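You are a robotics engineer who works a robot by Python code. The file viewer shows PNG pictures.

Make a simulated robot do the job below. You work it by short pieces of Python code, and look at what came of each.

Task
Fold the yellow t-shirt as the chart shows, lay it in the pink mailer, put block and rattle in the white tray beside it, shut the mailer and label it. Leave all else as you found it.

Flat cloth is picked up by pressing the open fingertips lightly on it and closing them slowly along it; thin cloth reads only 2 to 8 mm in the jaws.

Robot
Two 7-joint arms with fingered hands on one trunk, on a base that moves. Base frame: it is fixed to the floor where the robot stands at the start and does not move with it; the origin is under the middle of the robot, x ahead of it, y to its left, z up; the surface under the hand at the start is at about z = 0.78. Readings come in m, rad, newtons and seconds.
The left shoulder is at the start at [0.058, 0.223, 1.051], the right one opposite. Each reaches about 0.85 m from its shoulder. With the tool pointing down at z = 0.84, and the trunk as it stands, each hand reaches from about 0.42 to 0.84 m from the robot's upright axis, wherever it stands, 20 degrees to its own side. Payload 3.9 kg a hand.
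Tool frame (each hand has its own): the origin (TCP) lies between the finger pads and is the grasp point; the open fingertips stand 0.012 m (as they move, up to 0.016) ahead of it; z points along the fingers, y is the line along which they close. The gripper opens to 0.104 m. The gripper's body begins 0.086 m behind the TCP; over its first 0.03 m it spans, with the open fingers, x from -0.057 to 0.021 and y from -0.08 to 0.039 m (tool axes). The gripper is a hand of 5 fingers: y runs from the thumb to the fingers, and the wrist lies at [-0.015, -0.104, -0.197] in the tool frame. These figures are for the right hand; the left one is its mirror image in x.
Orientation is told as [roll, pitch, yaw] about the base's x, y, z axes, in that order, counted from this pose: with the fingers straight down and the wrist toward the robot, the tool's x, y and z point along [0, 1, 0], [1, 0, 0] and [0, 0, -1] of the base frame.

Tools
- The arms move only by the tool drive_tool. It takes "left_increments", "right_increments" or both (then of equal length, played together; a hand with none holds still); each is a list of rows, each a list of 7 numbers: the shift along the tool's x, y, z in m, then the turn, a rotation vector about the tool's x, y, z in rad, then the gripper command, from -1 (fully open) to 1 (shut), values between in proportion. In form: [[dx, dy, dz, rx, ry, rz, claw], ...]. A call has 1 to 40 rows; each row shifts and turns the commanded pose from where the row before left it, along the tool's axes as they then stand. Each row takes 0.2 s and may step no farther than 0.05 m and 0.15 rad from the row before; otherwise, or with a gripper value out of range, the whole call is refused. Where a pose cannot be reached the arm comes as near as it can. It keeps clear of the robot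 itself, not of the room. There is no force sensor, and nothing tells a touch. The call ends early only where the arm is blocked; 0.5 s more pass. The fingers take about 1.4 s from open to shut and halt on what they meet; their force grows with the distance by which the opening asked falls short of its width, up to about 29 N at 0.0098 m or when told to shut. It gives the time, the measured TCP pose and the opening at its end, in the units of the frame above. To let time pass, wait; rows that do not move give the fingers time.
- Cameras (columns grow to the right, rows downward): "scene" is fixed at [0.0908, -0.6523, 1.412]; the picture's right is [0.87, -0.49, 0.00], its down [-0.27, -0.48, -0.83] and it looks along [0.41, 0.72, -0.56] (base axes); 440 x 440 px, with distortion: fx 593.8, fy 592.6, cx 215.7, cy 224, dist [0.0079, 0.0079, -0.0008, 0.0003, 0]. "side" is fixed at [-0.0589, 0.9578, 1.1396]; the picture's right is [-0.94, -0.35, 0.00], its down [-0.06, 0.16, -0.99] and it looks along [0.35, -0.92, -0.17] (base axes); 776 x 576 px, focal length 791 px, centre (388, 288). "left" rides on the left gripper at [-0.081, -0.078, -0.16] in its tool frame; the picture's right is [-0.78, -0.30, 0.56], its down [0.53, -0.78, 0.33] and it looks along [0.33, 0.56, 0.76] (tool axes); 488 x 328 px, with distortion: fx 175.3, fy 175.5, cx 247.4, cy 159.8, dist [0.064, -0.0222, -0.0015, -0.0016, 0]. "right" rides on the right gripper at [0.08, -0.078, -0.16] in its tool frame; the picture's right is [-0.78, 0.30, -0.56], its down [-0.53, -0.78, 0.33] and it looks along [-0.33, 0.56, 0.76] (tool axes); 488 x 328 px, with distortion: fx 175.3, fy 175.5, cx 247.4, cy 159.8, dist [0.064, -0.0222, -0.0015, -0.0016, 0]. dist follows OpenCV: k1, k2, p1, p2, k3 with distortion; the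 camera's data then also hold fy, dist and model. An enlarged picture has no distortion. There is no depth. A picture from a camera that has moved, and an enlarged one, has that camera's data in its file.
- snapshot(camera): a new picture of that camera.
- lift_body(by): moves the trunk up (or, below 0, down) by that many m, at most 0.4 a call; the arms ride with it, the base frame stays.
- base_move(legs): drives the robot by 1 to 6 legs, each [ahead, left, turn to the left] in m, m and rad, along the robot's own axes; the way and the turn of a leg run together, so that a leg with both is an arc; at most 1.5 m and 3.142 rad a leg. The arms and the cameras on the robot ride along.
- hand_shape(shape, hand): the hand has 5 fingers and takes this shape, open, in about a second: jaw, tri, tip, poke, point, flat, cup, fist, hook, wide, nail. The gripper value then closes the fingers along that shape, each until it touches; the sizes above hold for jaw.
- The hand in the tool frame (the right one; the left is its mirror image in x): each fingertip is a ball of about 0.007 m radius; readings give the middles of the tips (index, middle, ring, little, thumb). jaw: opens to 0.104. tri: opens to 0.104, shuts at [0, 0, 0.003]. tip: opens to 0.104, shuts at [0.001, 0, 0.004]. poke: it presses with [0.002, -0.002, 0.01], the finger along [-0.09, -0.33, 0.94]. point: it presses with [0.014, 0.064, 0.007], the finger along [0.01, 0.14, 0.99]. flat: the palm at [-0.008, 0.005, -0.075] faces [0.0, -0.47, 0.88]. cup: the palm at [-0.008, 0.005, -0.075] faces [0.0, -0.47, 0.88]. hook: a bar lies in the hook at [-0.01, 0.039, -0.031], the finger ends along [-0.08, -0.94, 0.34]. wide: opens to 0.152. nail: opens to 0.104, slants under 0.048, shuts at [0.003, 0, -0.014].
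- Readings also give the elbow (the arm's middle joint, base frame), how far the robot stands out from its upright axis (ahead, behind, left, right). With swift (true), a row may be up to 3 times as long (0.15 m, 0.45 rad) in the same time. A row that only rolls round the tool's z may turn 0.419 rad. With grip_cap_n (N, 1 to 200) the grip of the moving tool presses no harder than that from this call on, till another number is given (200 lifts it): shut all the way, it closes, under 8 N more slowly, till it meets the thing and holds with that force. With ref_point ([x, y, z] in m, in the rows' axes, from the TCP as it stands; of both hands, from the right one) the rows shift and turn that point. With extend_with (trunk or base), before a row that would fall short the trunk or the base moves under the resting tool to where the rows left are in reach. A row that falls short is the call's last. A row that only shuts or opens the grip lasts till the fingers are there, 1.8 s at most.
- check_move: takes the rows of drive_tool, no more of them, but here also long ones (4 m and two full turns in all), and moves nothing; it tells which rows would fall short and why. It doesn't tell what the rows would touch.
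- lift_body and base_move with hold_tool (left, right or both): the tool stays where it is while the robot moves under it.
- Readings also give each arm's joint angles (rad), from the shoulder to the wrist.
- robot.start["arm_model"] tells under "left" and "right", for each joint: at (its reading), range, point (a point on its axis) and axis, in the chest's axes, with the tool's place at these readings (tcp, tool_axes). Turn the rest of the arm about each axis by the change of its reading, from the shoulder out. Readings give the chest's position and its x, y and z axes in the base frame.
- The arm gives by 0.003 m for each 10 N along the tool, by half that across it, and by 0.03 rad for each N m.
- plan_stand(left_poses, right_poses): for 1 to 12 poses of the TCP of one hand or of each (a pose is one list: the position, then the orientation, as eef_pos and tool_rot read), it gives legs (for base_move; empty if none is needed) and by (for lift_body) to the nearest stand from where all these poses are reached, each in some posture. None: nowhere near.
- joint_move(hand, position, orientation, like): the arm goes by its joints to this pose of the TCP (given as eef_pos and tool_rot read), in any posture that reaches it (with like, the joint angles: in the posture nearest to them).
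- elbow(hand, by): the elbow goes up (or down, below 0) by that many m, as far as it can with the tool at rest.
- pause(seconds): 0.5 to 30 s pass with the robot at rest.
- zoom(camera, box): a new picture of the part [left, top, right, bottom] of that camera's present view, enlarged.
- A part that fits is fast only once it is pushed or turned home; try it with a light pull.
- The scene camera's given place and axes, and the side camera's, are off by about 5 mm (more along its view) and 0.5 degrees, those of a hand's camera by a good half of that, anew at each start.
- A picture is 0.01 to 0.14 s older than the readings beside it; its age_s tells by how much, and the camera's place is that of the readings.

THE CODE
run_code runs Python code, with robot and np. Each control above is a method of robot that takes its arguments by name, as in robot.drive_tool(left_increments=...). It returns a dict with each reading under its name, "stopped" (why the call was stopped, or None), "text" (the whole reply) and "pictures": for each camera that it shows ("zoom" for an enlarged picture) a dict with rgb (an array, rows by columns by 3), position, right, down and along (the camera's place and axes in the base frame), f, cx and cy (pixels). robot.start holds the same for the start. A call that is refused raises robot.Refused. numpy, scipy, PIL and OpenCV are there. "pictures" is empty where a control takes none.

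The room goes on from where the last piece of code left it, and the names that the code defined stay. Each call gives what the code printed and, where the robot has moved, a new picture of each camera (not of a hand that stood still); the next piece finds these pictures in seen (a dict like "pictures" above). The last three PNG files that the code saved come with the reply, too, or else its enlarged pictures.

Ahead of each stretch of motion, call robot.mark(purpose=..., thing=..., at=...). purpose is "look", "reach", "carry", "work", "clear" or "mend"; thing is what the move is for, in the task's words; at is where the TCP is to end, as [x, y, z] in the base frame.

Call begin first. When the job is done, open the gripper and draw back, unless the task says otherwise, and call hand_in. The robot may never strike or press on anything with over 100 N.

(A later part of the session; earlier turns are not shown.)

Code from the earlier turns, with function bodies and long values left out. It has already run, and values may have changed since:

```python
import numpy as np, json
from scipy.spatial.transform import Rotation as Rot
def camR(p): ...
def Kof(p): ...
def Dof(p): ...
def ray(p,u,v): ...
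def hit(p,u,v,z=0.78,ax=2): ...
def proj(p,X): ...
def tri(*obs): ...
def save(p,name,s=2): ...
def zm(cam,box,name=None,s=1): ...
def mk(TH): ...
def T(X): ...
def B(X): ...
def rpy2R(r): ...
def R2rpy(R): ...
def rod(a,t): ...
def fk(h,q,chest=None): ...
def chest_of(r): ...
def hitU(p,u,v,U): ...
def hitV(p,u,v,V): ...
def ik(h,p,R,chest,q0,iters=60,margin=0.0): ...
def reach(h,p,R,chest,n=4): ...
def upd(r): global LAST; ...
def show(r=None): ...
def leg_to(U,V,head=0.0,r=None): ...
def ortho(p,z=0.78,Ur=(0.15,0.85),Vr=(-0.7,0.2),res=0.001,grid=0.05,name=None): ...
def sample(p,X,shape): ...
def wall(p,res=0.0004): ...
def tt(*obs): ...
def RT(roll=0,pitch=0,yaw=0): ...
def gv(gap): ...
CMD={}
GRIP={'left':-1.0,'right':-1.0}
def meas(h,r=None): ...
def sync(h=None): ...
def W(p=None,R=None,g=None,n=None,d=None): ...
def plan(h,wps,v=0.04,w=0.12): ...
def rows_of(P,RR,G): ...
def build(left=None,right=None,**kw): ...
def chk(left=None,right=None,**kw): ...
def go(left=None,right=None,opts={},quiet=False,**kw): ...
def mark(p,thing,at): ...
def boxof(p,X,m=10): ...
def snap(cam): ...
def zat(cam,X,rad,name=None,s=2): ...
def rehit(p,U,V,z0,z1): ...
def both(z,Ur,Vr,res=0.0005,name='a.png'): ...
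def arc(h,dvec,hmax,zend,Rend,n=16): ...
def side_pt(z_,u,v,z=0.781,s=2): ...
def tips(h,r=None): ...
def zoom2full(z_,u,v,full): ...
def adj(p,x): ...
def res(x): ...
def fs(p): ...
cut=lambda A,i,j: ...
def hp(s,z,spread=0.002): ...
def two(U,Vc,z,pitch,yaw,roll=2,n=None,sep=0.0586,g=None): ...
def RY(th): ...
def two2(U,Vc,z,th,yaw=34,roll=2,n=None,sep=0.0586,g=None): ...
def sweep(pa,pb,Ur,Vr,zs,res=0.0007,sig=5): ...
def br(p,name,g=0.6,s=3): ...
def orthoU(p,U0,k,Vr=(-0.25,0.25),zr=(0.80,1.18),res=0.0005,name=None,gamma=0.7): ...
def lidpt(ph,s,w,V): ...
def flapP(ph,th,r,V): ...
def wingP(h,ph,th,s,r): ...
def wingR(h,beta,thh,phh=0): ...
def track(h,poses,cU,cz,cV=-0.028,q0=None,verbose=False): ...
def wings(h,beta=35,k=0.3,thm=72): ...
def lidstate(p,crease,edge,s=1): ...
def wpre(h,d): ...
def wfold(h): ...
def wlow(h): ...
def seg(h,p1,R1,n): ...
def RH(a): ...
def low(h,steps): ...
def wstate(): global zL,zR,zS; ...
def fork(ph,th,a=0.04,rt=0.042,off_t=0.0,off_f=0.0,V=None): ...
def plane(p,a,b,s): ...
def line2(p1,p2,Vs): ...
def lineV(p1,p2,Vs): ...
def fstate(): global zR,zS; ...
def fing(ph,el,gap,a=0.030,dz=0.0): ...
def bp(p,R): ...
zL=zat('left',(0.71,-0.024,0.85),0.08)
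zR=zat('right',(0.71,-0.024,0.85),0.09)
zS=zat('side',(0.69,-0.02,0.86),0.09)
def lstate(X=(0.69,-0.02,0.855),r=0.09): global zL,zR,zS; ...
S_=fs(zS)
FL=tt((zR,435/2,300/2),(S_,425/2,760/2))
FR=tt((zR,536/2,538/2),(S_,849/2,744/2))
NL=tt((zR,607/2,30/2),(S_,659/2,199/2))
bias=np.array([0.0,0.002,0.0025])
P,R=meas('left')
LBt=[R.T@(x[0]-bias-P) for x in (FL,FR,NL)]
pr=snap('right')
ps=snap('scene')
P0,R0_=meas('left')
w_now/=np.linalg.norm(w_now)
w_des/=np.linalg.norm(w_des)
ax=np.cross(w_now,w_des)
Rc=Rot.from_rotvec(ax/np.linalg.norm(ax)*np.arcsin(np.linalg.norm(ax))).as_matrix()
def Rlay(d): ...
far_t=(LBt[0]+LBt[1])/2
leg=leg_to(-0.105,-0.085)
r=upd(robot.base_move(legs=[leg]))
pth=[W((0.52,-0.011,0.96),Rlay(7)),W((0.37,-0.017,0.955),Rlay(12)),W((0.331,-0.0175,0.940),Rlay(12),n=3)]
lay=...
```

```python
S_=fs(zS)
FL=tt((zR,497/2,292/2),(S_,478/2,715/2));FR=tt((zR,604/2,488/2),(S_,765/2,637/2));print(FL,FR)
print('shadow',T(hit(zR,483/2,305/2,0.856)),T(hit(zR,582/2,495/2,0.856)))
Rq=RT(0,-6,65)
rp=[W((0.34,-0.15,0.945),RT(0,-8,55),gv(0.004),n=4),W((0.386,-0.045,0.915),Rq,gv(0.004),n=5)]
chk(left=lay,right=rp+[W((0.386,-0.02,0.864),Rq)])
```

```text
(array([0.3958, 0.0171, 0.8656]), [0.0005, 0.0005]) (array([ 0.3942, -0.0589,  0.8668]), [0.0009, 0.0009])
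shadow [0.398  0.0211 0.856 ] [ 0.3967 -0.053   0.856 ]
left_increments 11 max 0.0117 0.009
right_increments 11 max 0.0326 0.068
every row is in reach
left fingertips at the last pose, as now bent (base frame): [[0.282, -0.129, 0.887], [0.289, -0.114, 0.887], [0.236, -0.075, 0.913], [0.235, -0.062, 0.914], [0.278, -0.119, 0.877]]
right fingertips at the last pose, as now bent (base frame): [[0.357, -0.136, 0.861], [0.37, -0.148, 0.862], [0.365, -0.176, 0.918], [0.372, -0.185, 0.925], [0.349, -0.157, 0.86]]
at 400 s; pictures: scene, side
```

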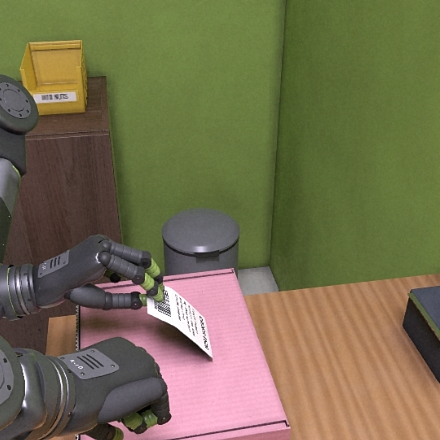

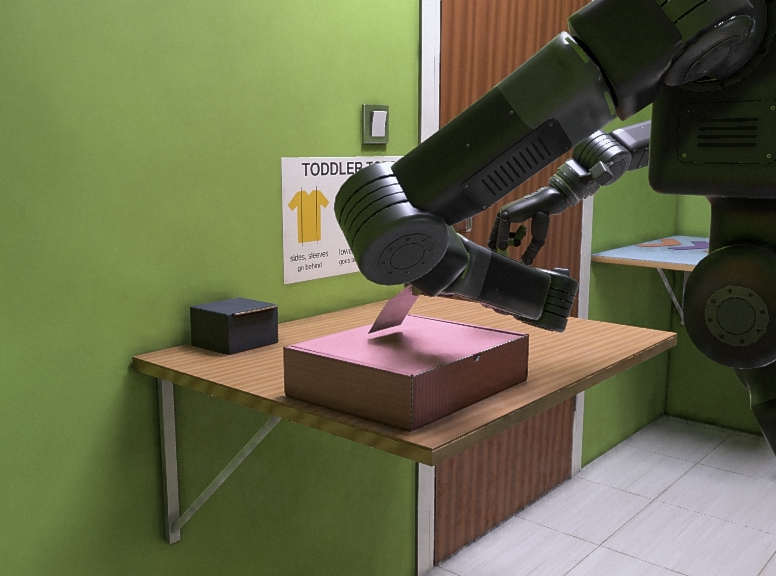

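```python
Rz2=Rot.from_euler('z',np.radians(2)).as_matrix()
lay=[W((0.3335,-0.019,0.930),Rz2@Rlay(12),n=3),W((0.3195,-0.0193,0.9135),Rz2@Rlay(12),n=2),W((0.311,-0.0195,0.898),Rz2@Rlay(11),n=2),W((0.307,-0.0196,0.884),Rz2@Rlay(10),n=3)]
rp=[W((0.34,-0.16,0.945),RT(0,-8,55),gv(0.004),n=5),W((0.386,-0.05,0.92),Rq,gv(0.004),n=5)]
mark('work','label',(0.307,-0.02,0.884))
go(left=lay,right=rp)
lstate((0.35,-0.02,0.87),0.09)
zc=zat('scene',(0.35,-0.02,0.87),0.1);br(zc,'zL.png',0.8,2)
```

```text
left at [ 0.306  -0.0201  0.8841] err [-0.001  -0.0005  0.0001] rot err [-0.0027  0.0001  0.0007] gap 0.0 elb [0.0997 0.2633 1.028 ]
right at [ 0.3857 -0.05    0.9209] err [-0.0003  0.      0.0009] rot err [-0.0001 -0.0032 -0.0002] gap 0.0041 elb [ 0.2111 -0.4182  1.218 ]
[[-0.0084, 0.0037, 0.0042], [0.0093, 0.0062, 0.0024], [0.0251, -0.0039, -0.0655], [0.0368, -0.0049, -0.0699], [0.0016, -0.0064, 0.0033]]
[[ 0.3118 -0.0282  0.8857]
 [ 0.3111 -0.0103  0.8872]
 [ 0.2479  0.0059  0.9139]
 [ 0.2433  0.0175  0.9143]
 [ 0.3053 -0.0192  0.8768]]
at 403 s; pictures: scene, right, left, side, zR.png, zS.png, zL.png
```

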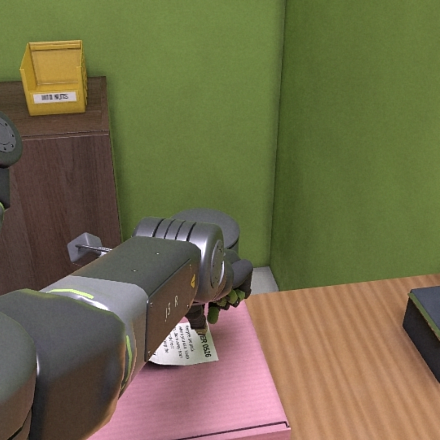

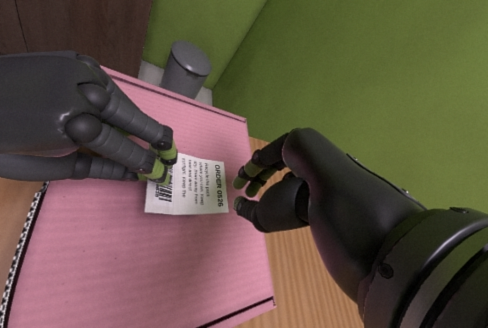

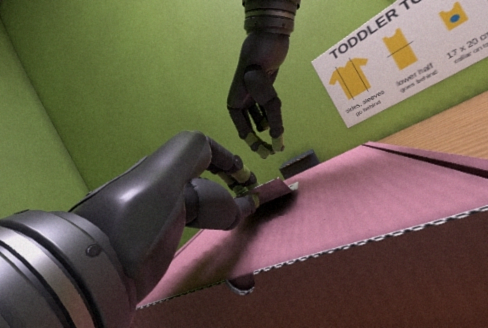

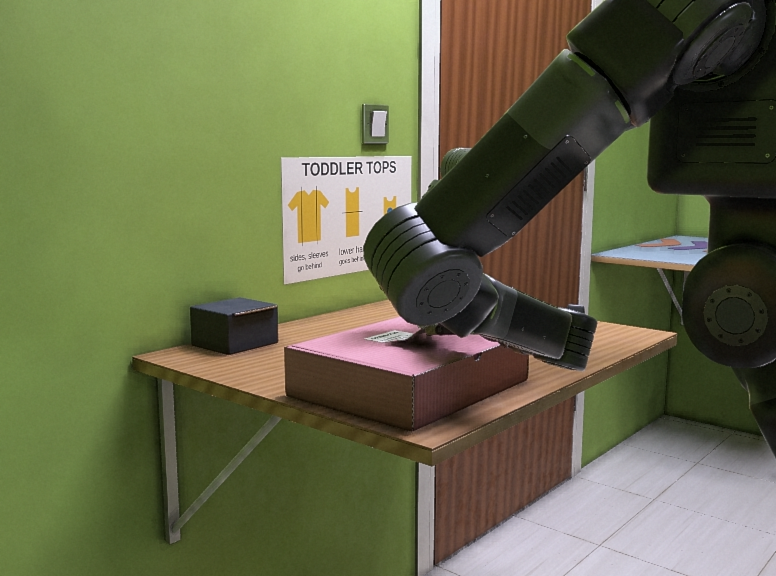

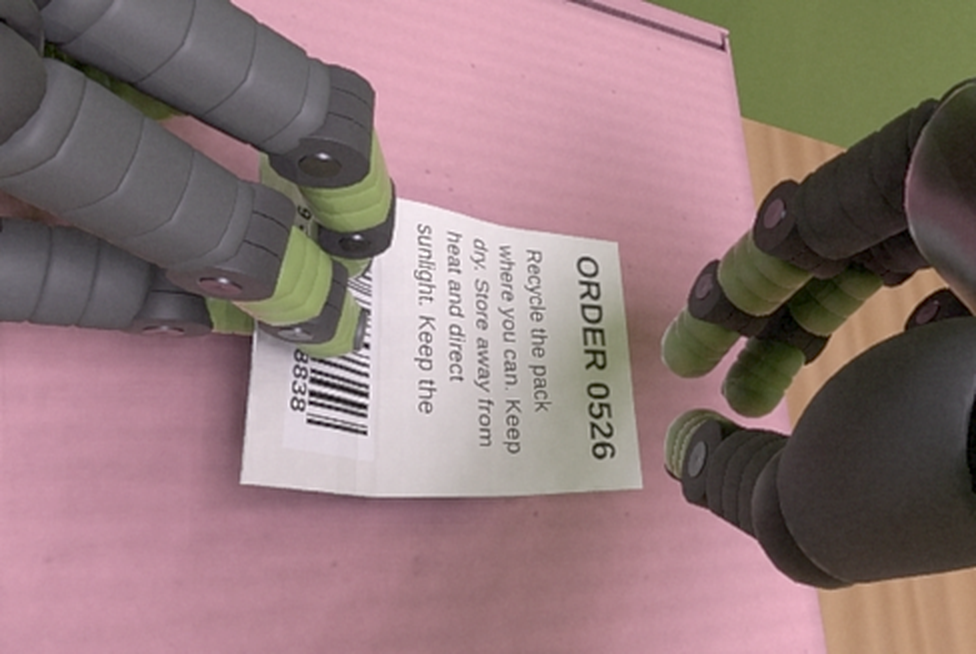

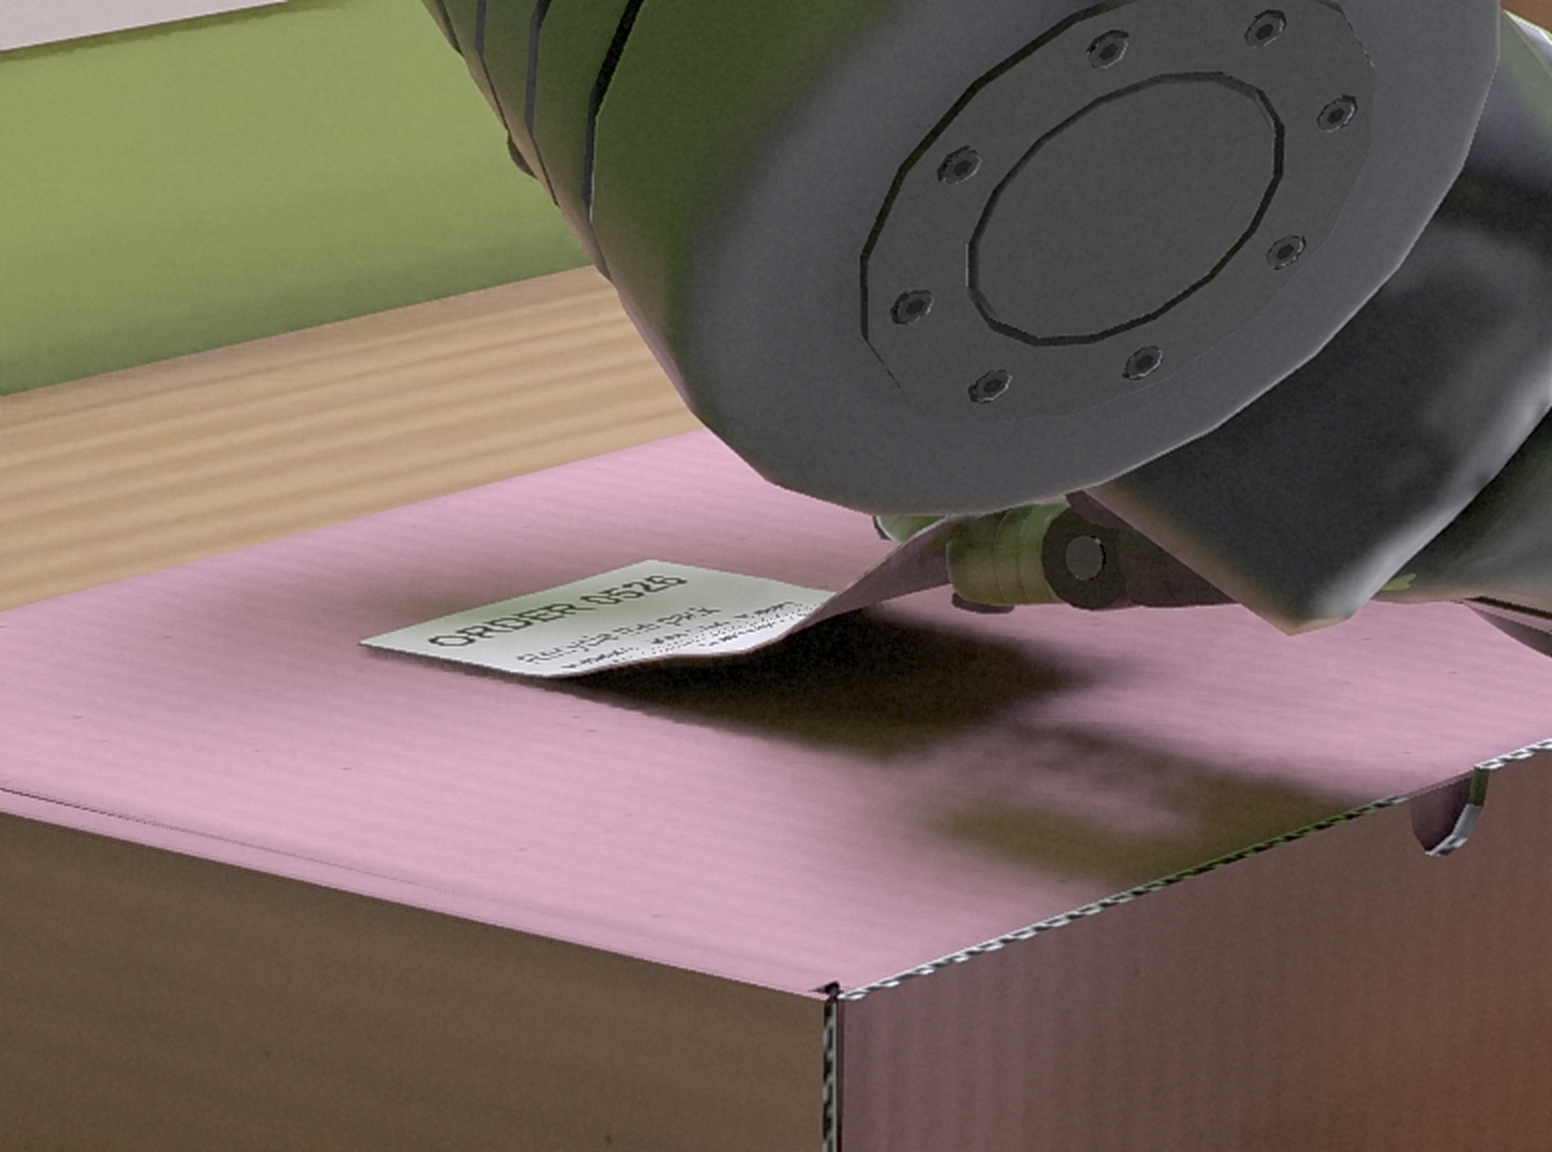

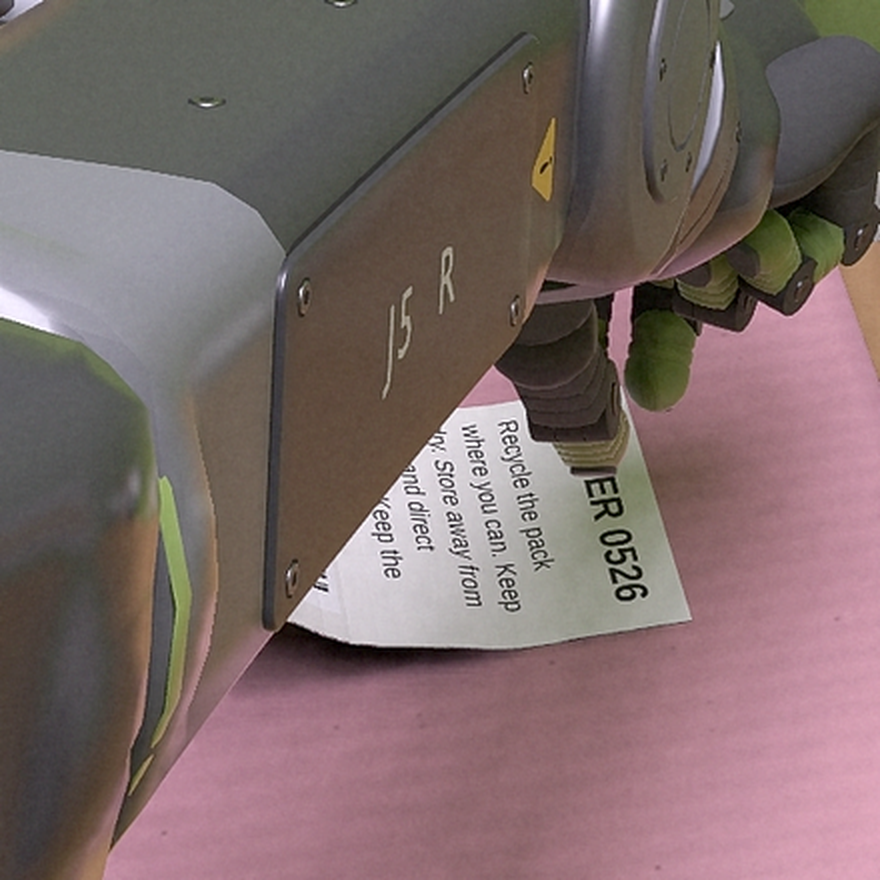

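```python
show()
lstate((0.345,-0.02,0.86),0.09)
```

```text
left T [ 0.306  -0.0201  0.8841] rot [-0.166 -0.993 -0.173] gap 0.0 elb [0.0997 0.2633 1.028 ] q [0.721, 0.447, -1.899, 1.784, -0.997, -1.735, 2.026]
right T [ 0.3857 -0.05    0.9209] rot [-0.003 -0.106  0.789] gap 0.0041 elb [ 0.2111 -0.4182  1.218 ] q [1.454, 0.403, -1.888, 1.515, 1.449, -0.45, 0.031]
base T [-0.1065 -0.0869] 0.20484340652584654 chest [-0.1338 -0.0837  1.2601] trunk [-0.374, 0.017] t 403.0
[[-0.0084, 0.0037, 0.0042], [0.0093, 0.0062, 0.0024], [0.0251, -0.0039, -0.0655], [0.0368, -0.0049, -0.0699], [0.0016, -0.0064, 0.0033]]
[[ 0.3118 -0.0282  0.8857]
 [ 0.3111 -0.0103  0.8872]
 [ 0.2479  0.0059  0.9139]
 [ 0.2433  0.0175  0.9143]
 [ 0.3053 -0.0192  0.8768]]
at 403 s; pictures: zL.png, zR.png, zS.png
```

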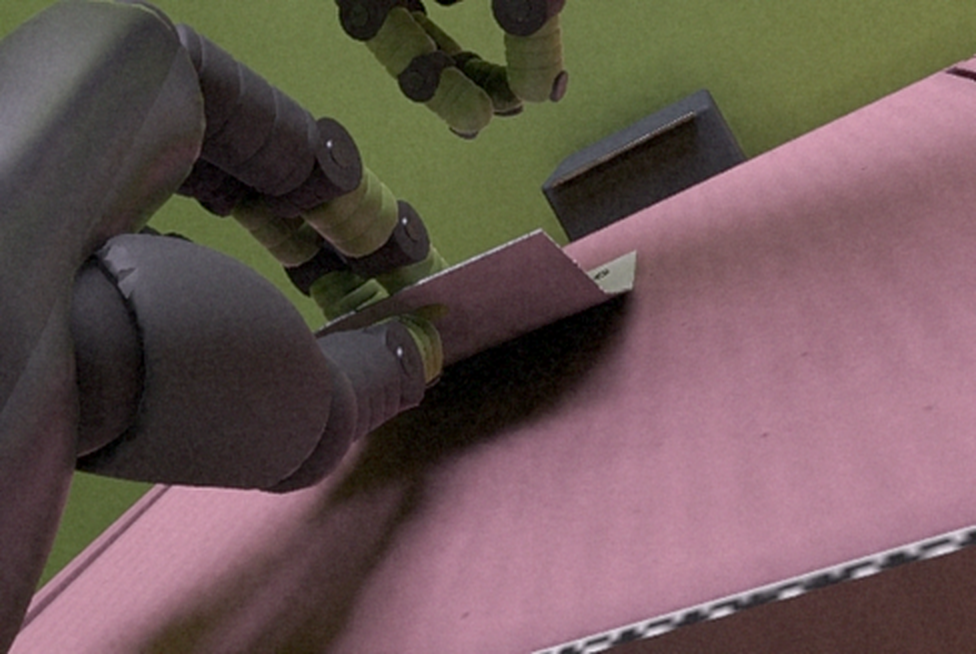

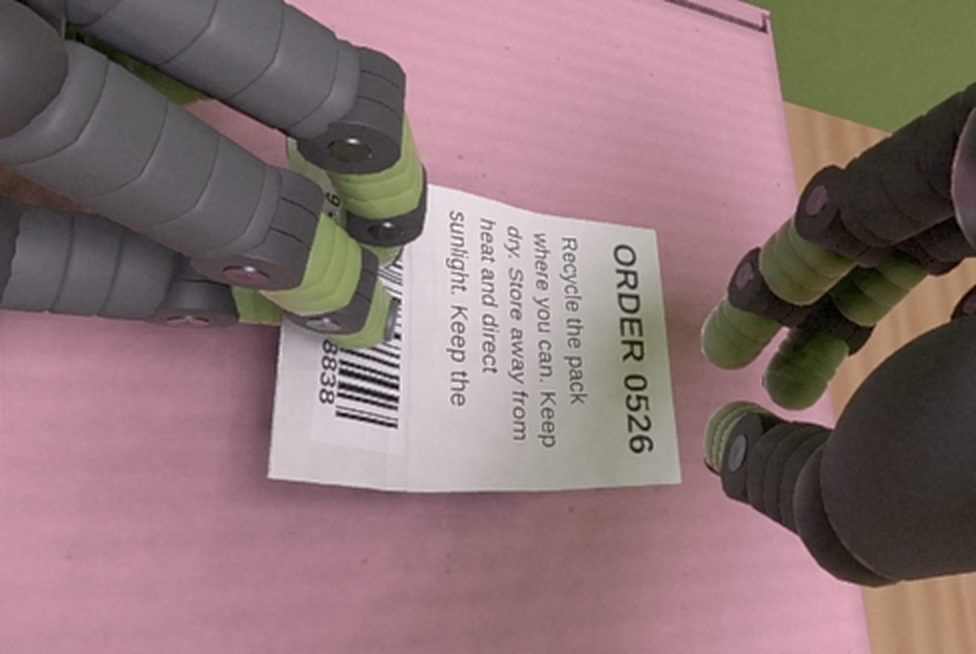

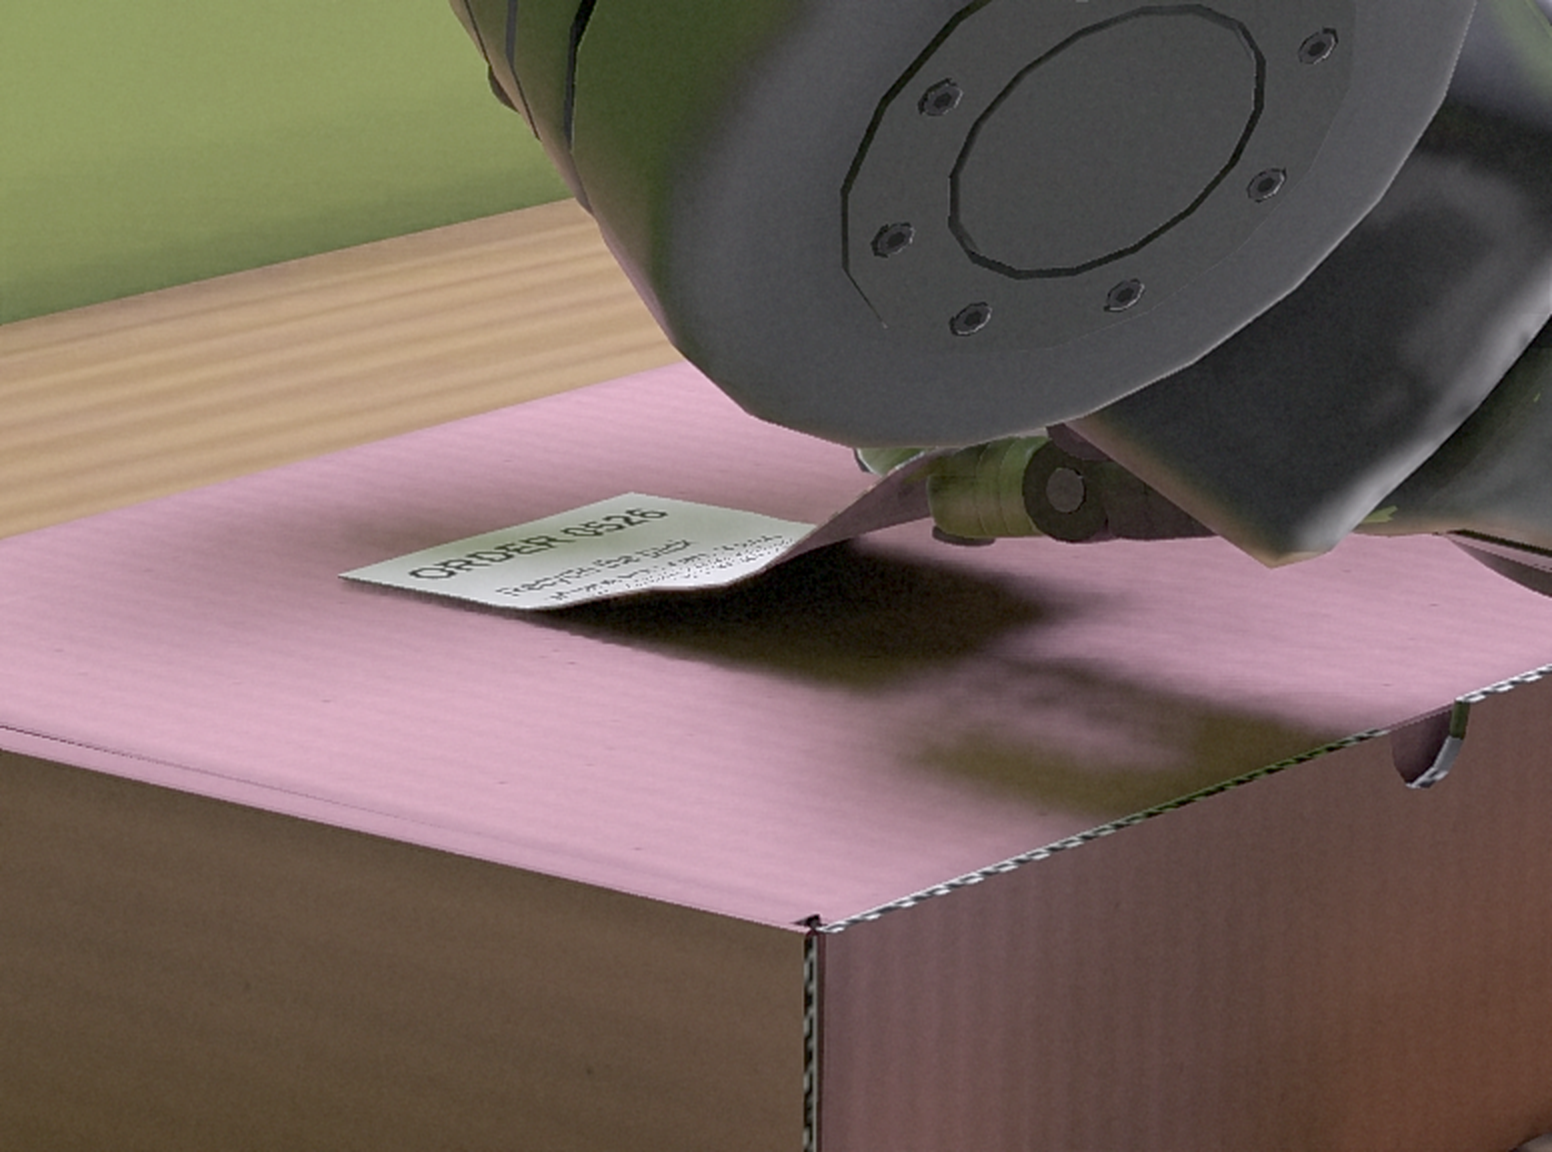

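```python
print(tips('right'));print(CMD['right'][0],GRIP)
chk(right=[W((0.385,-0.022,0.880),Rq,None,n=4),W((0.385,-0.02,0.862),Rq,None,n=5)])
```

```text
[[ 0.3818 -0.0369  0.9175]
 [ 0.3978 -0.0451  0.9173]
 [ 0.4028 -0.0722  0.9754]
 [ 0.412  -0.0789  0.9816]
 [ 0.3815 -0.0586  0.9168]]
[ 0.386 -0.05   0.92 ] {'left': 1.0, 'right': 0.9230769230769231}
right_increments 9 max 0.0159 0.0
every row is in reach
right fingertips at the last pose, as now bent (base frame): [[0.356, -0.135, 0.86], [0.368, -0.149, 0.86], [0.364, -0.176, 0.917], [0.371, -0.185, 0.924], [0.349, -0.156, 0.859]]
at 403 s; pictures: scene, side
```

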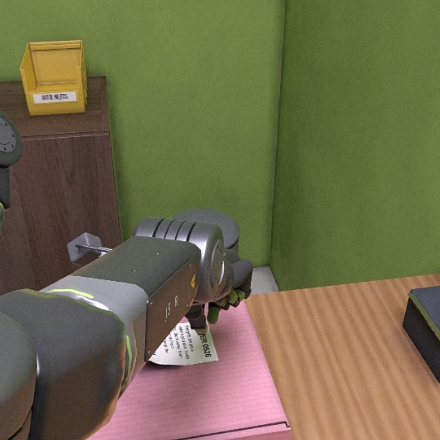

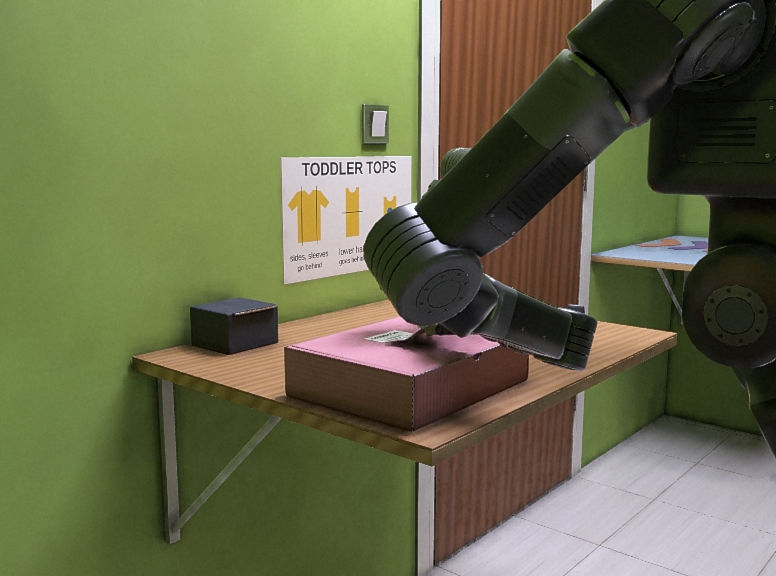

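```python
mark('work','label',(0.383,-0.02,0.863))
r=go(right=[W((0.383,-0.022,0.880),Rq,None,n=4),W((0.383,-0.02,0.863),Rq,None,n=5)])
print(tips('right'))
lstate((0.345,-0.02,0.86),0.09)
```

```text
right at [ 0.3826 -0.0198  0.8676] err [-0.0004  0.0002  0.0046] rot err [ 0.0017 -0.0041 -0.0002] gap 0.0048 elb [ 0.2141 -0.3821  1.181 ]
[[ 0.3787 -0.0067  0.8643]
 [ 0.3947 -0.0149  0.864 ]
 [ 0.3996 -0.0421  0.9221]
 [ 0.4088 -0.0488  0.9282]
 [ 0.3784 -0.0284  0.8634]]
[[-0.0088, 0.0048, 0.004], [0.0093, 0.0062, 0.0024], [0.0251, -0.0039, -0.0655], [0.0368, -0.0049, -0.0699], [0.0016, -0.0064, 0.0033]]
[[ 0.3119 -0.0293  0.8869]
 [ 0.3107 -0.0111  0.8873]
 [ 0.2475  0.0049  0.9139]
 [ 0.2428  0.0166  0.9144]
 [ 0.3049 -0.02    0.8769]]
at 405 s; pictures: scene, right, side, zL.png, zR.png, zS.png
```

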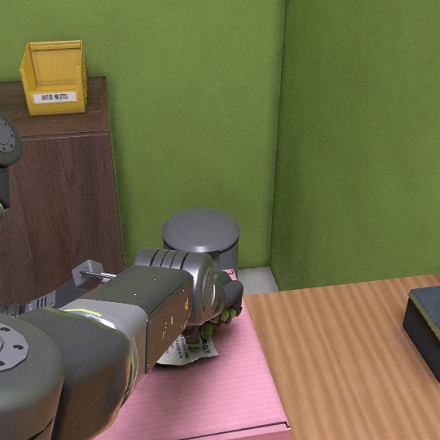

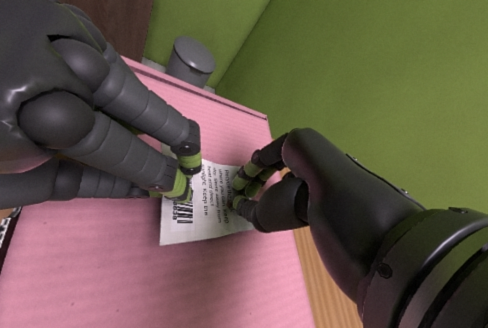

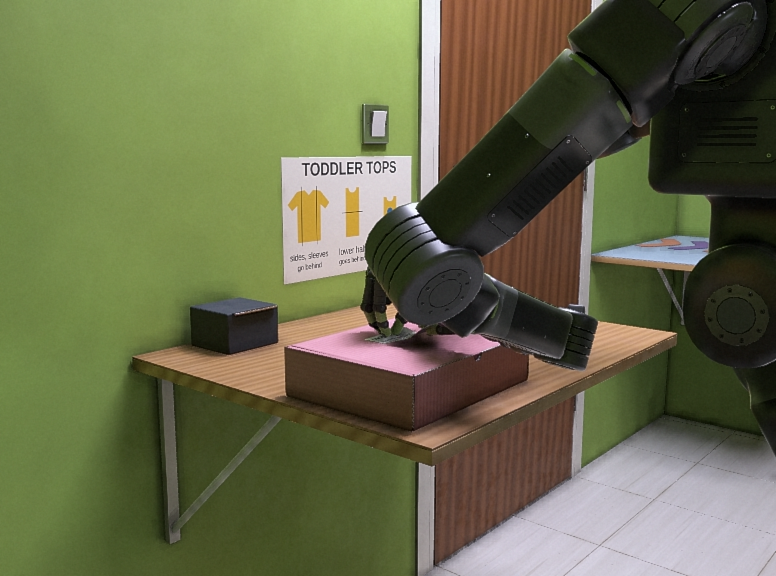

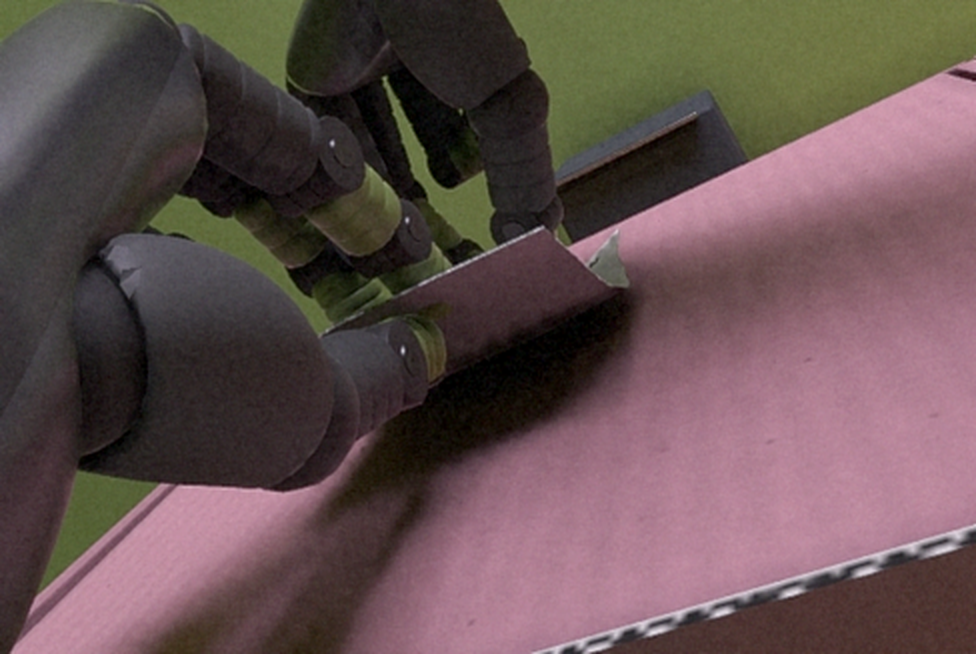

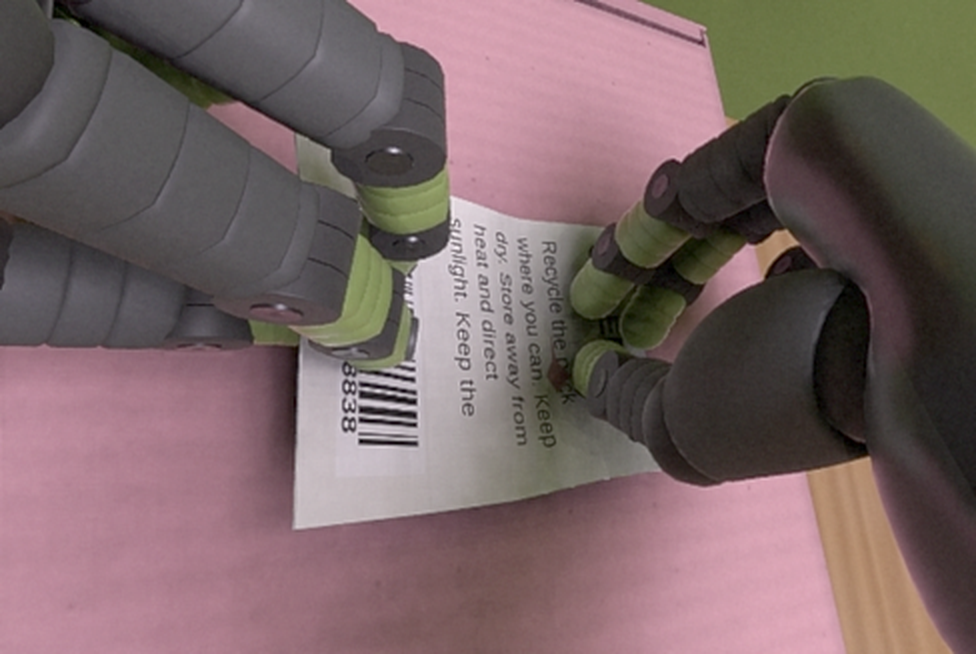

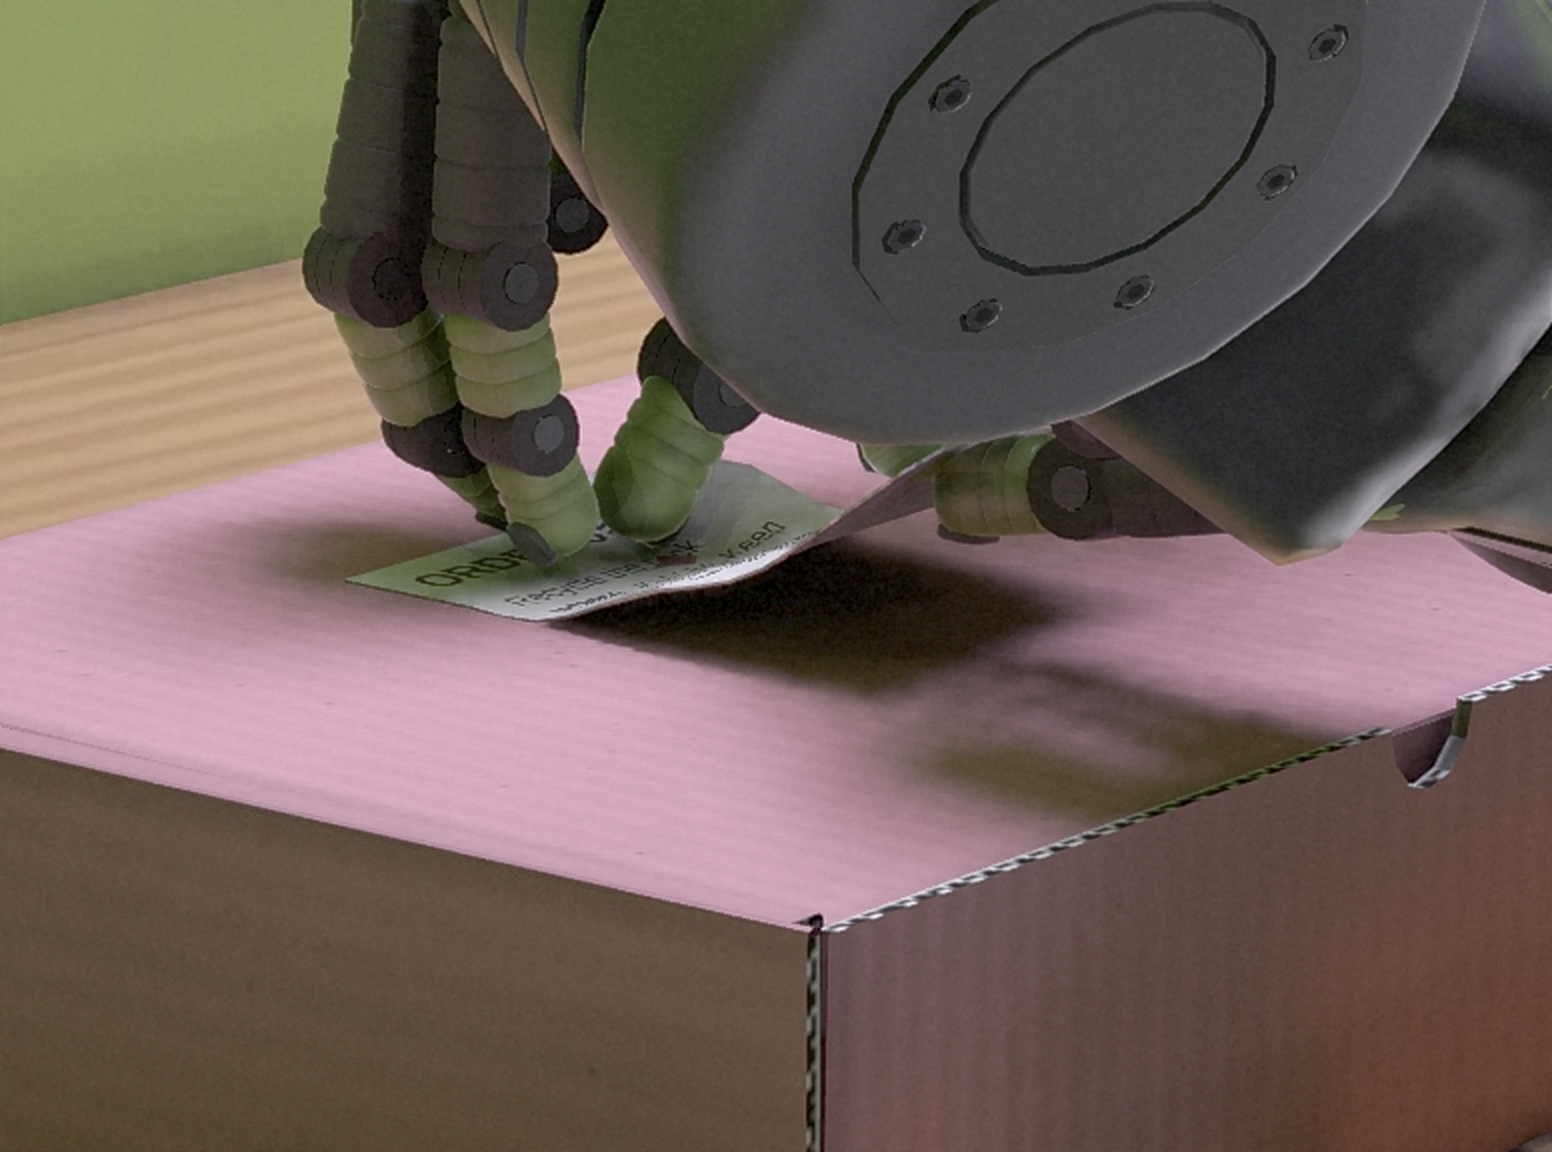

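```python
RL=CMD['left'][1];p0=CMD['left'][0];print(p0)
wl=[W(p0+[0,0,0.003],RL,gv(0.014),n=3),W(p0+[-0.03,0,0.005],RL,gv(0.016),n=5),W((0.25,-0.01,0.90),Rz2@Rlay(8),gv(0.02),n=4)]
chk(left=wl)
```

```text
[ 0.307  -0.0196  0.884 ]
left_increments 12 max 0.0087 0.009
every row is in reach
left fingertips at the last pose, as now bent (base frame): [[0.234, -0.104, 0.903], [0.239, -0.087, 0.903], [0.186, -0.051, 0.931], [0.185, -0.038, 0.932], [0.23, -0.094, 0.893]]
at 405 s; pictures: scene, side
```

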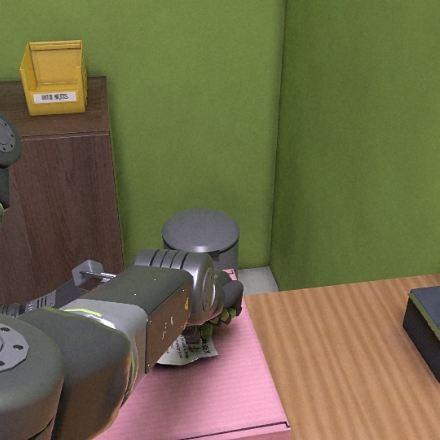

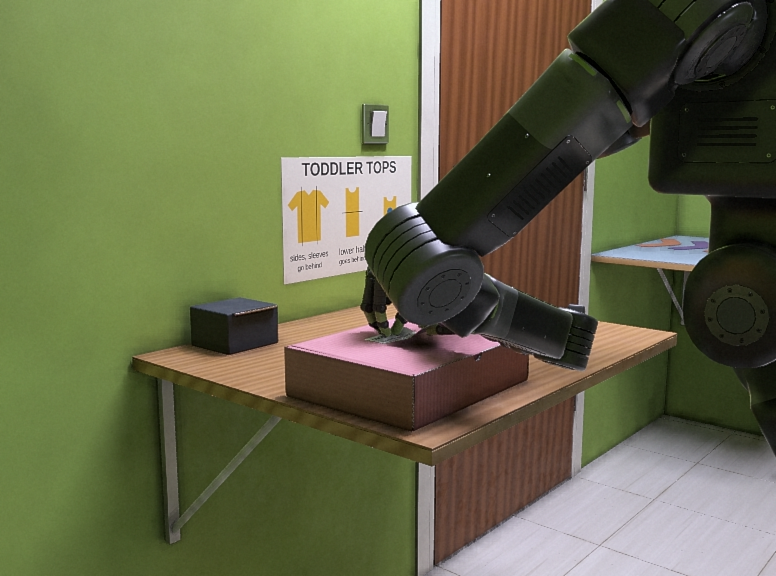

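```python
mark('clear','label',(0.25,-0.01,0.90))
r=go(left=wl)
lstate((0.335,-0.02,0.86),0.09)
```

```text
left at [ 0.2489 -0.0107  0.9   ] err [-0.0011 -0.0007  0.    ] rot err [-0.0023 -0.0036  0.0035] gap 0.0204 elb [0.0539 0.2872 1.009 ]
[[-0.0096, 0.0167, 0.0044], [0.0079, 0.0164, 0.0041], [0.0242, -0.0066, -0.0552], [0.0361, -0.0079, -0.0619], [0.0002, -0.0182, 0.0022]]
[[ 0.2624 -0.0187  0.9121]
 [ 0.2613 -0.0013  0.9104]
 [ 0.1987  0.0138  0.9236]
 [ 0.192   0.0257  0.9252]
 [ 0.2405 -0.0123  0.8838]]
at 409 s; pictures: scene, left, side, zL.png, zR.png, zS.png
```

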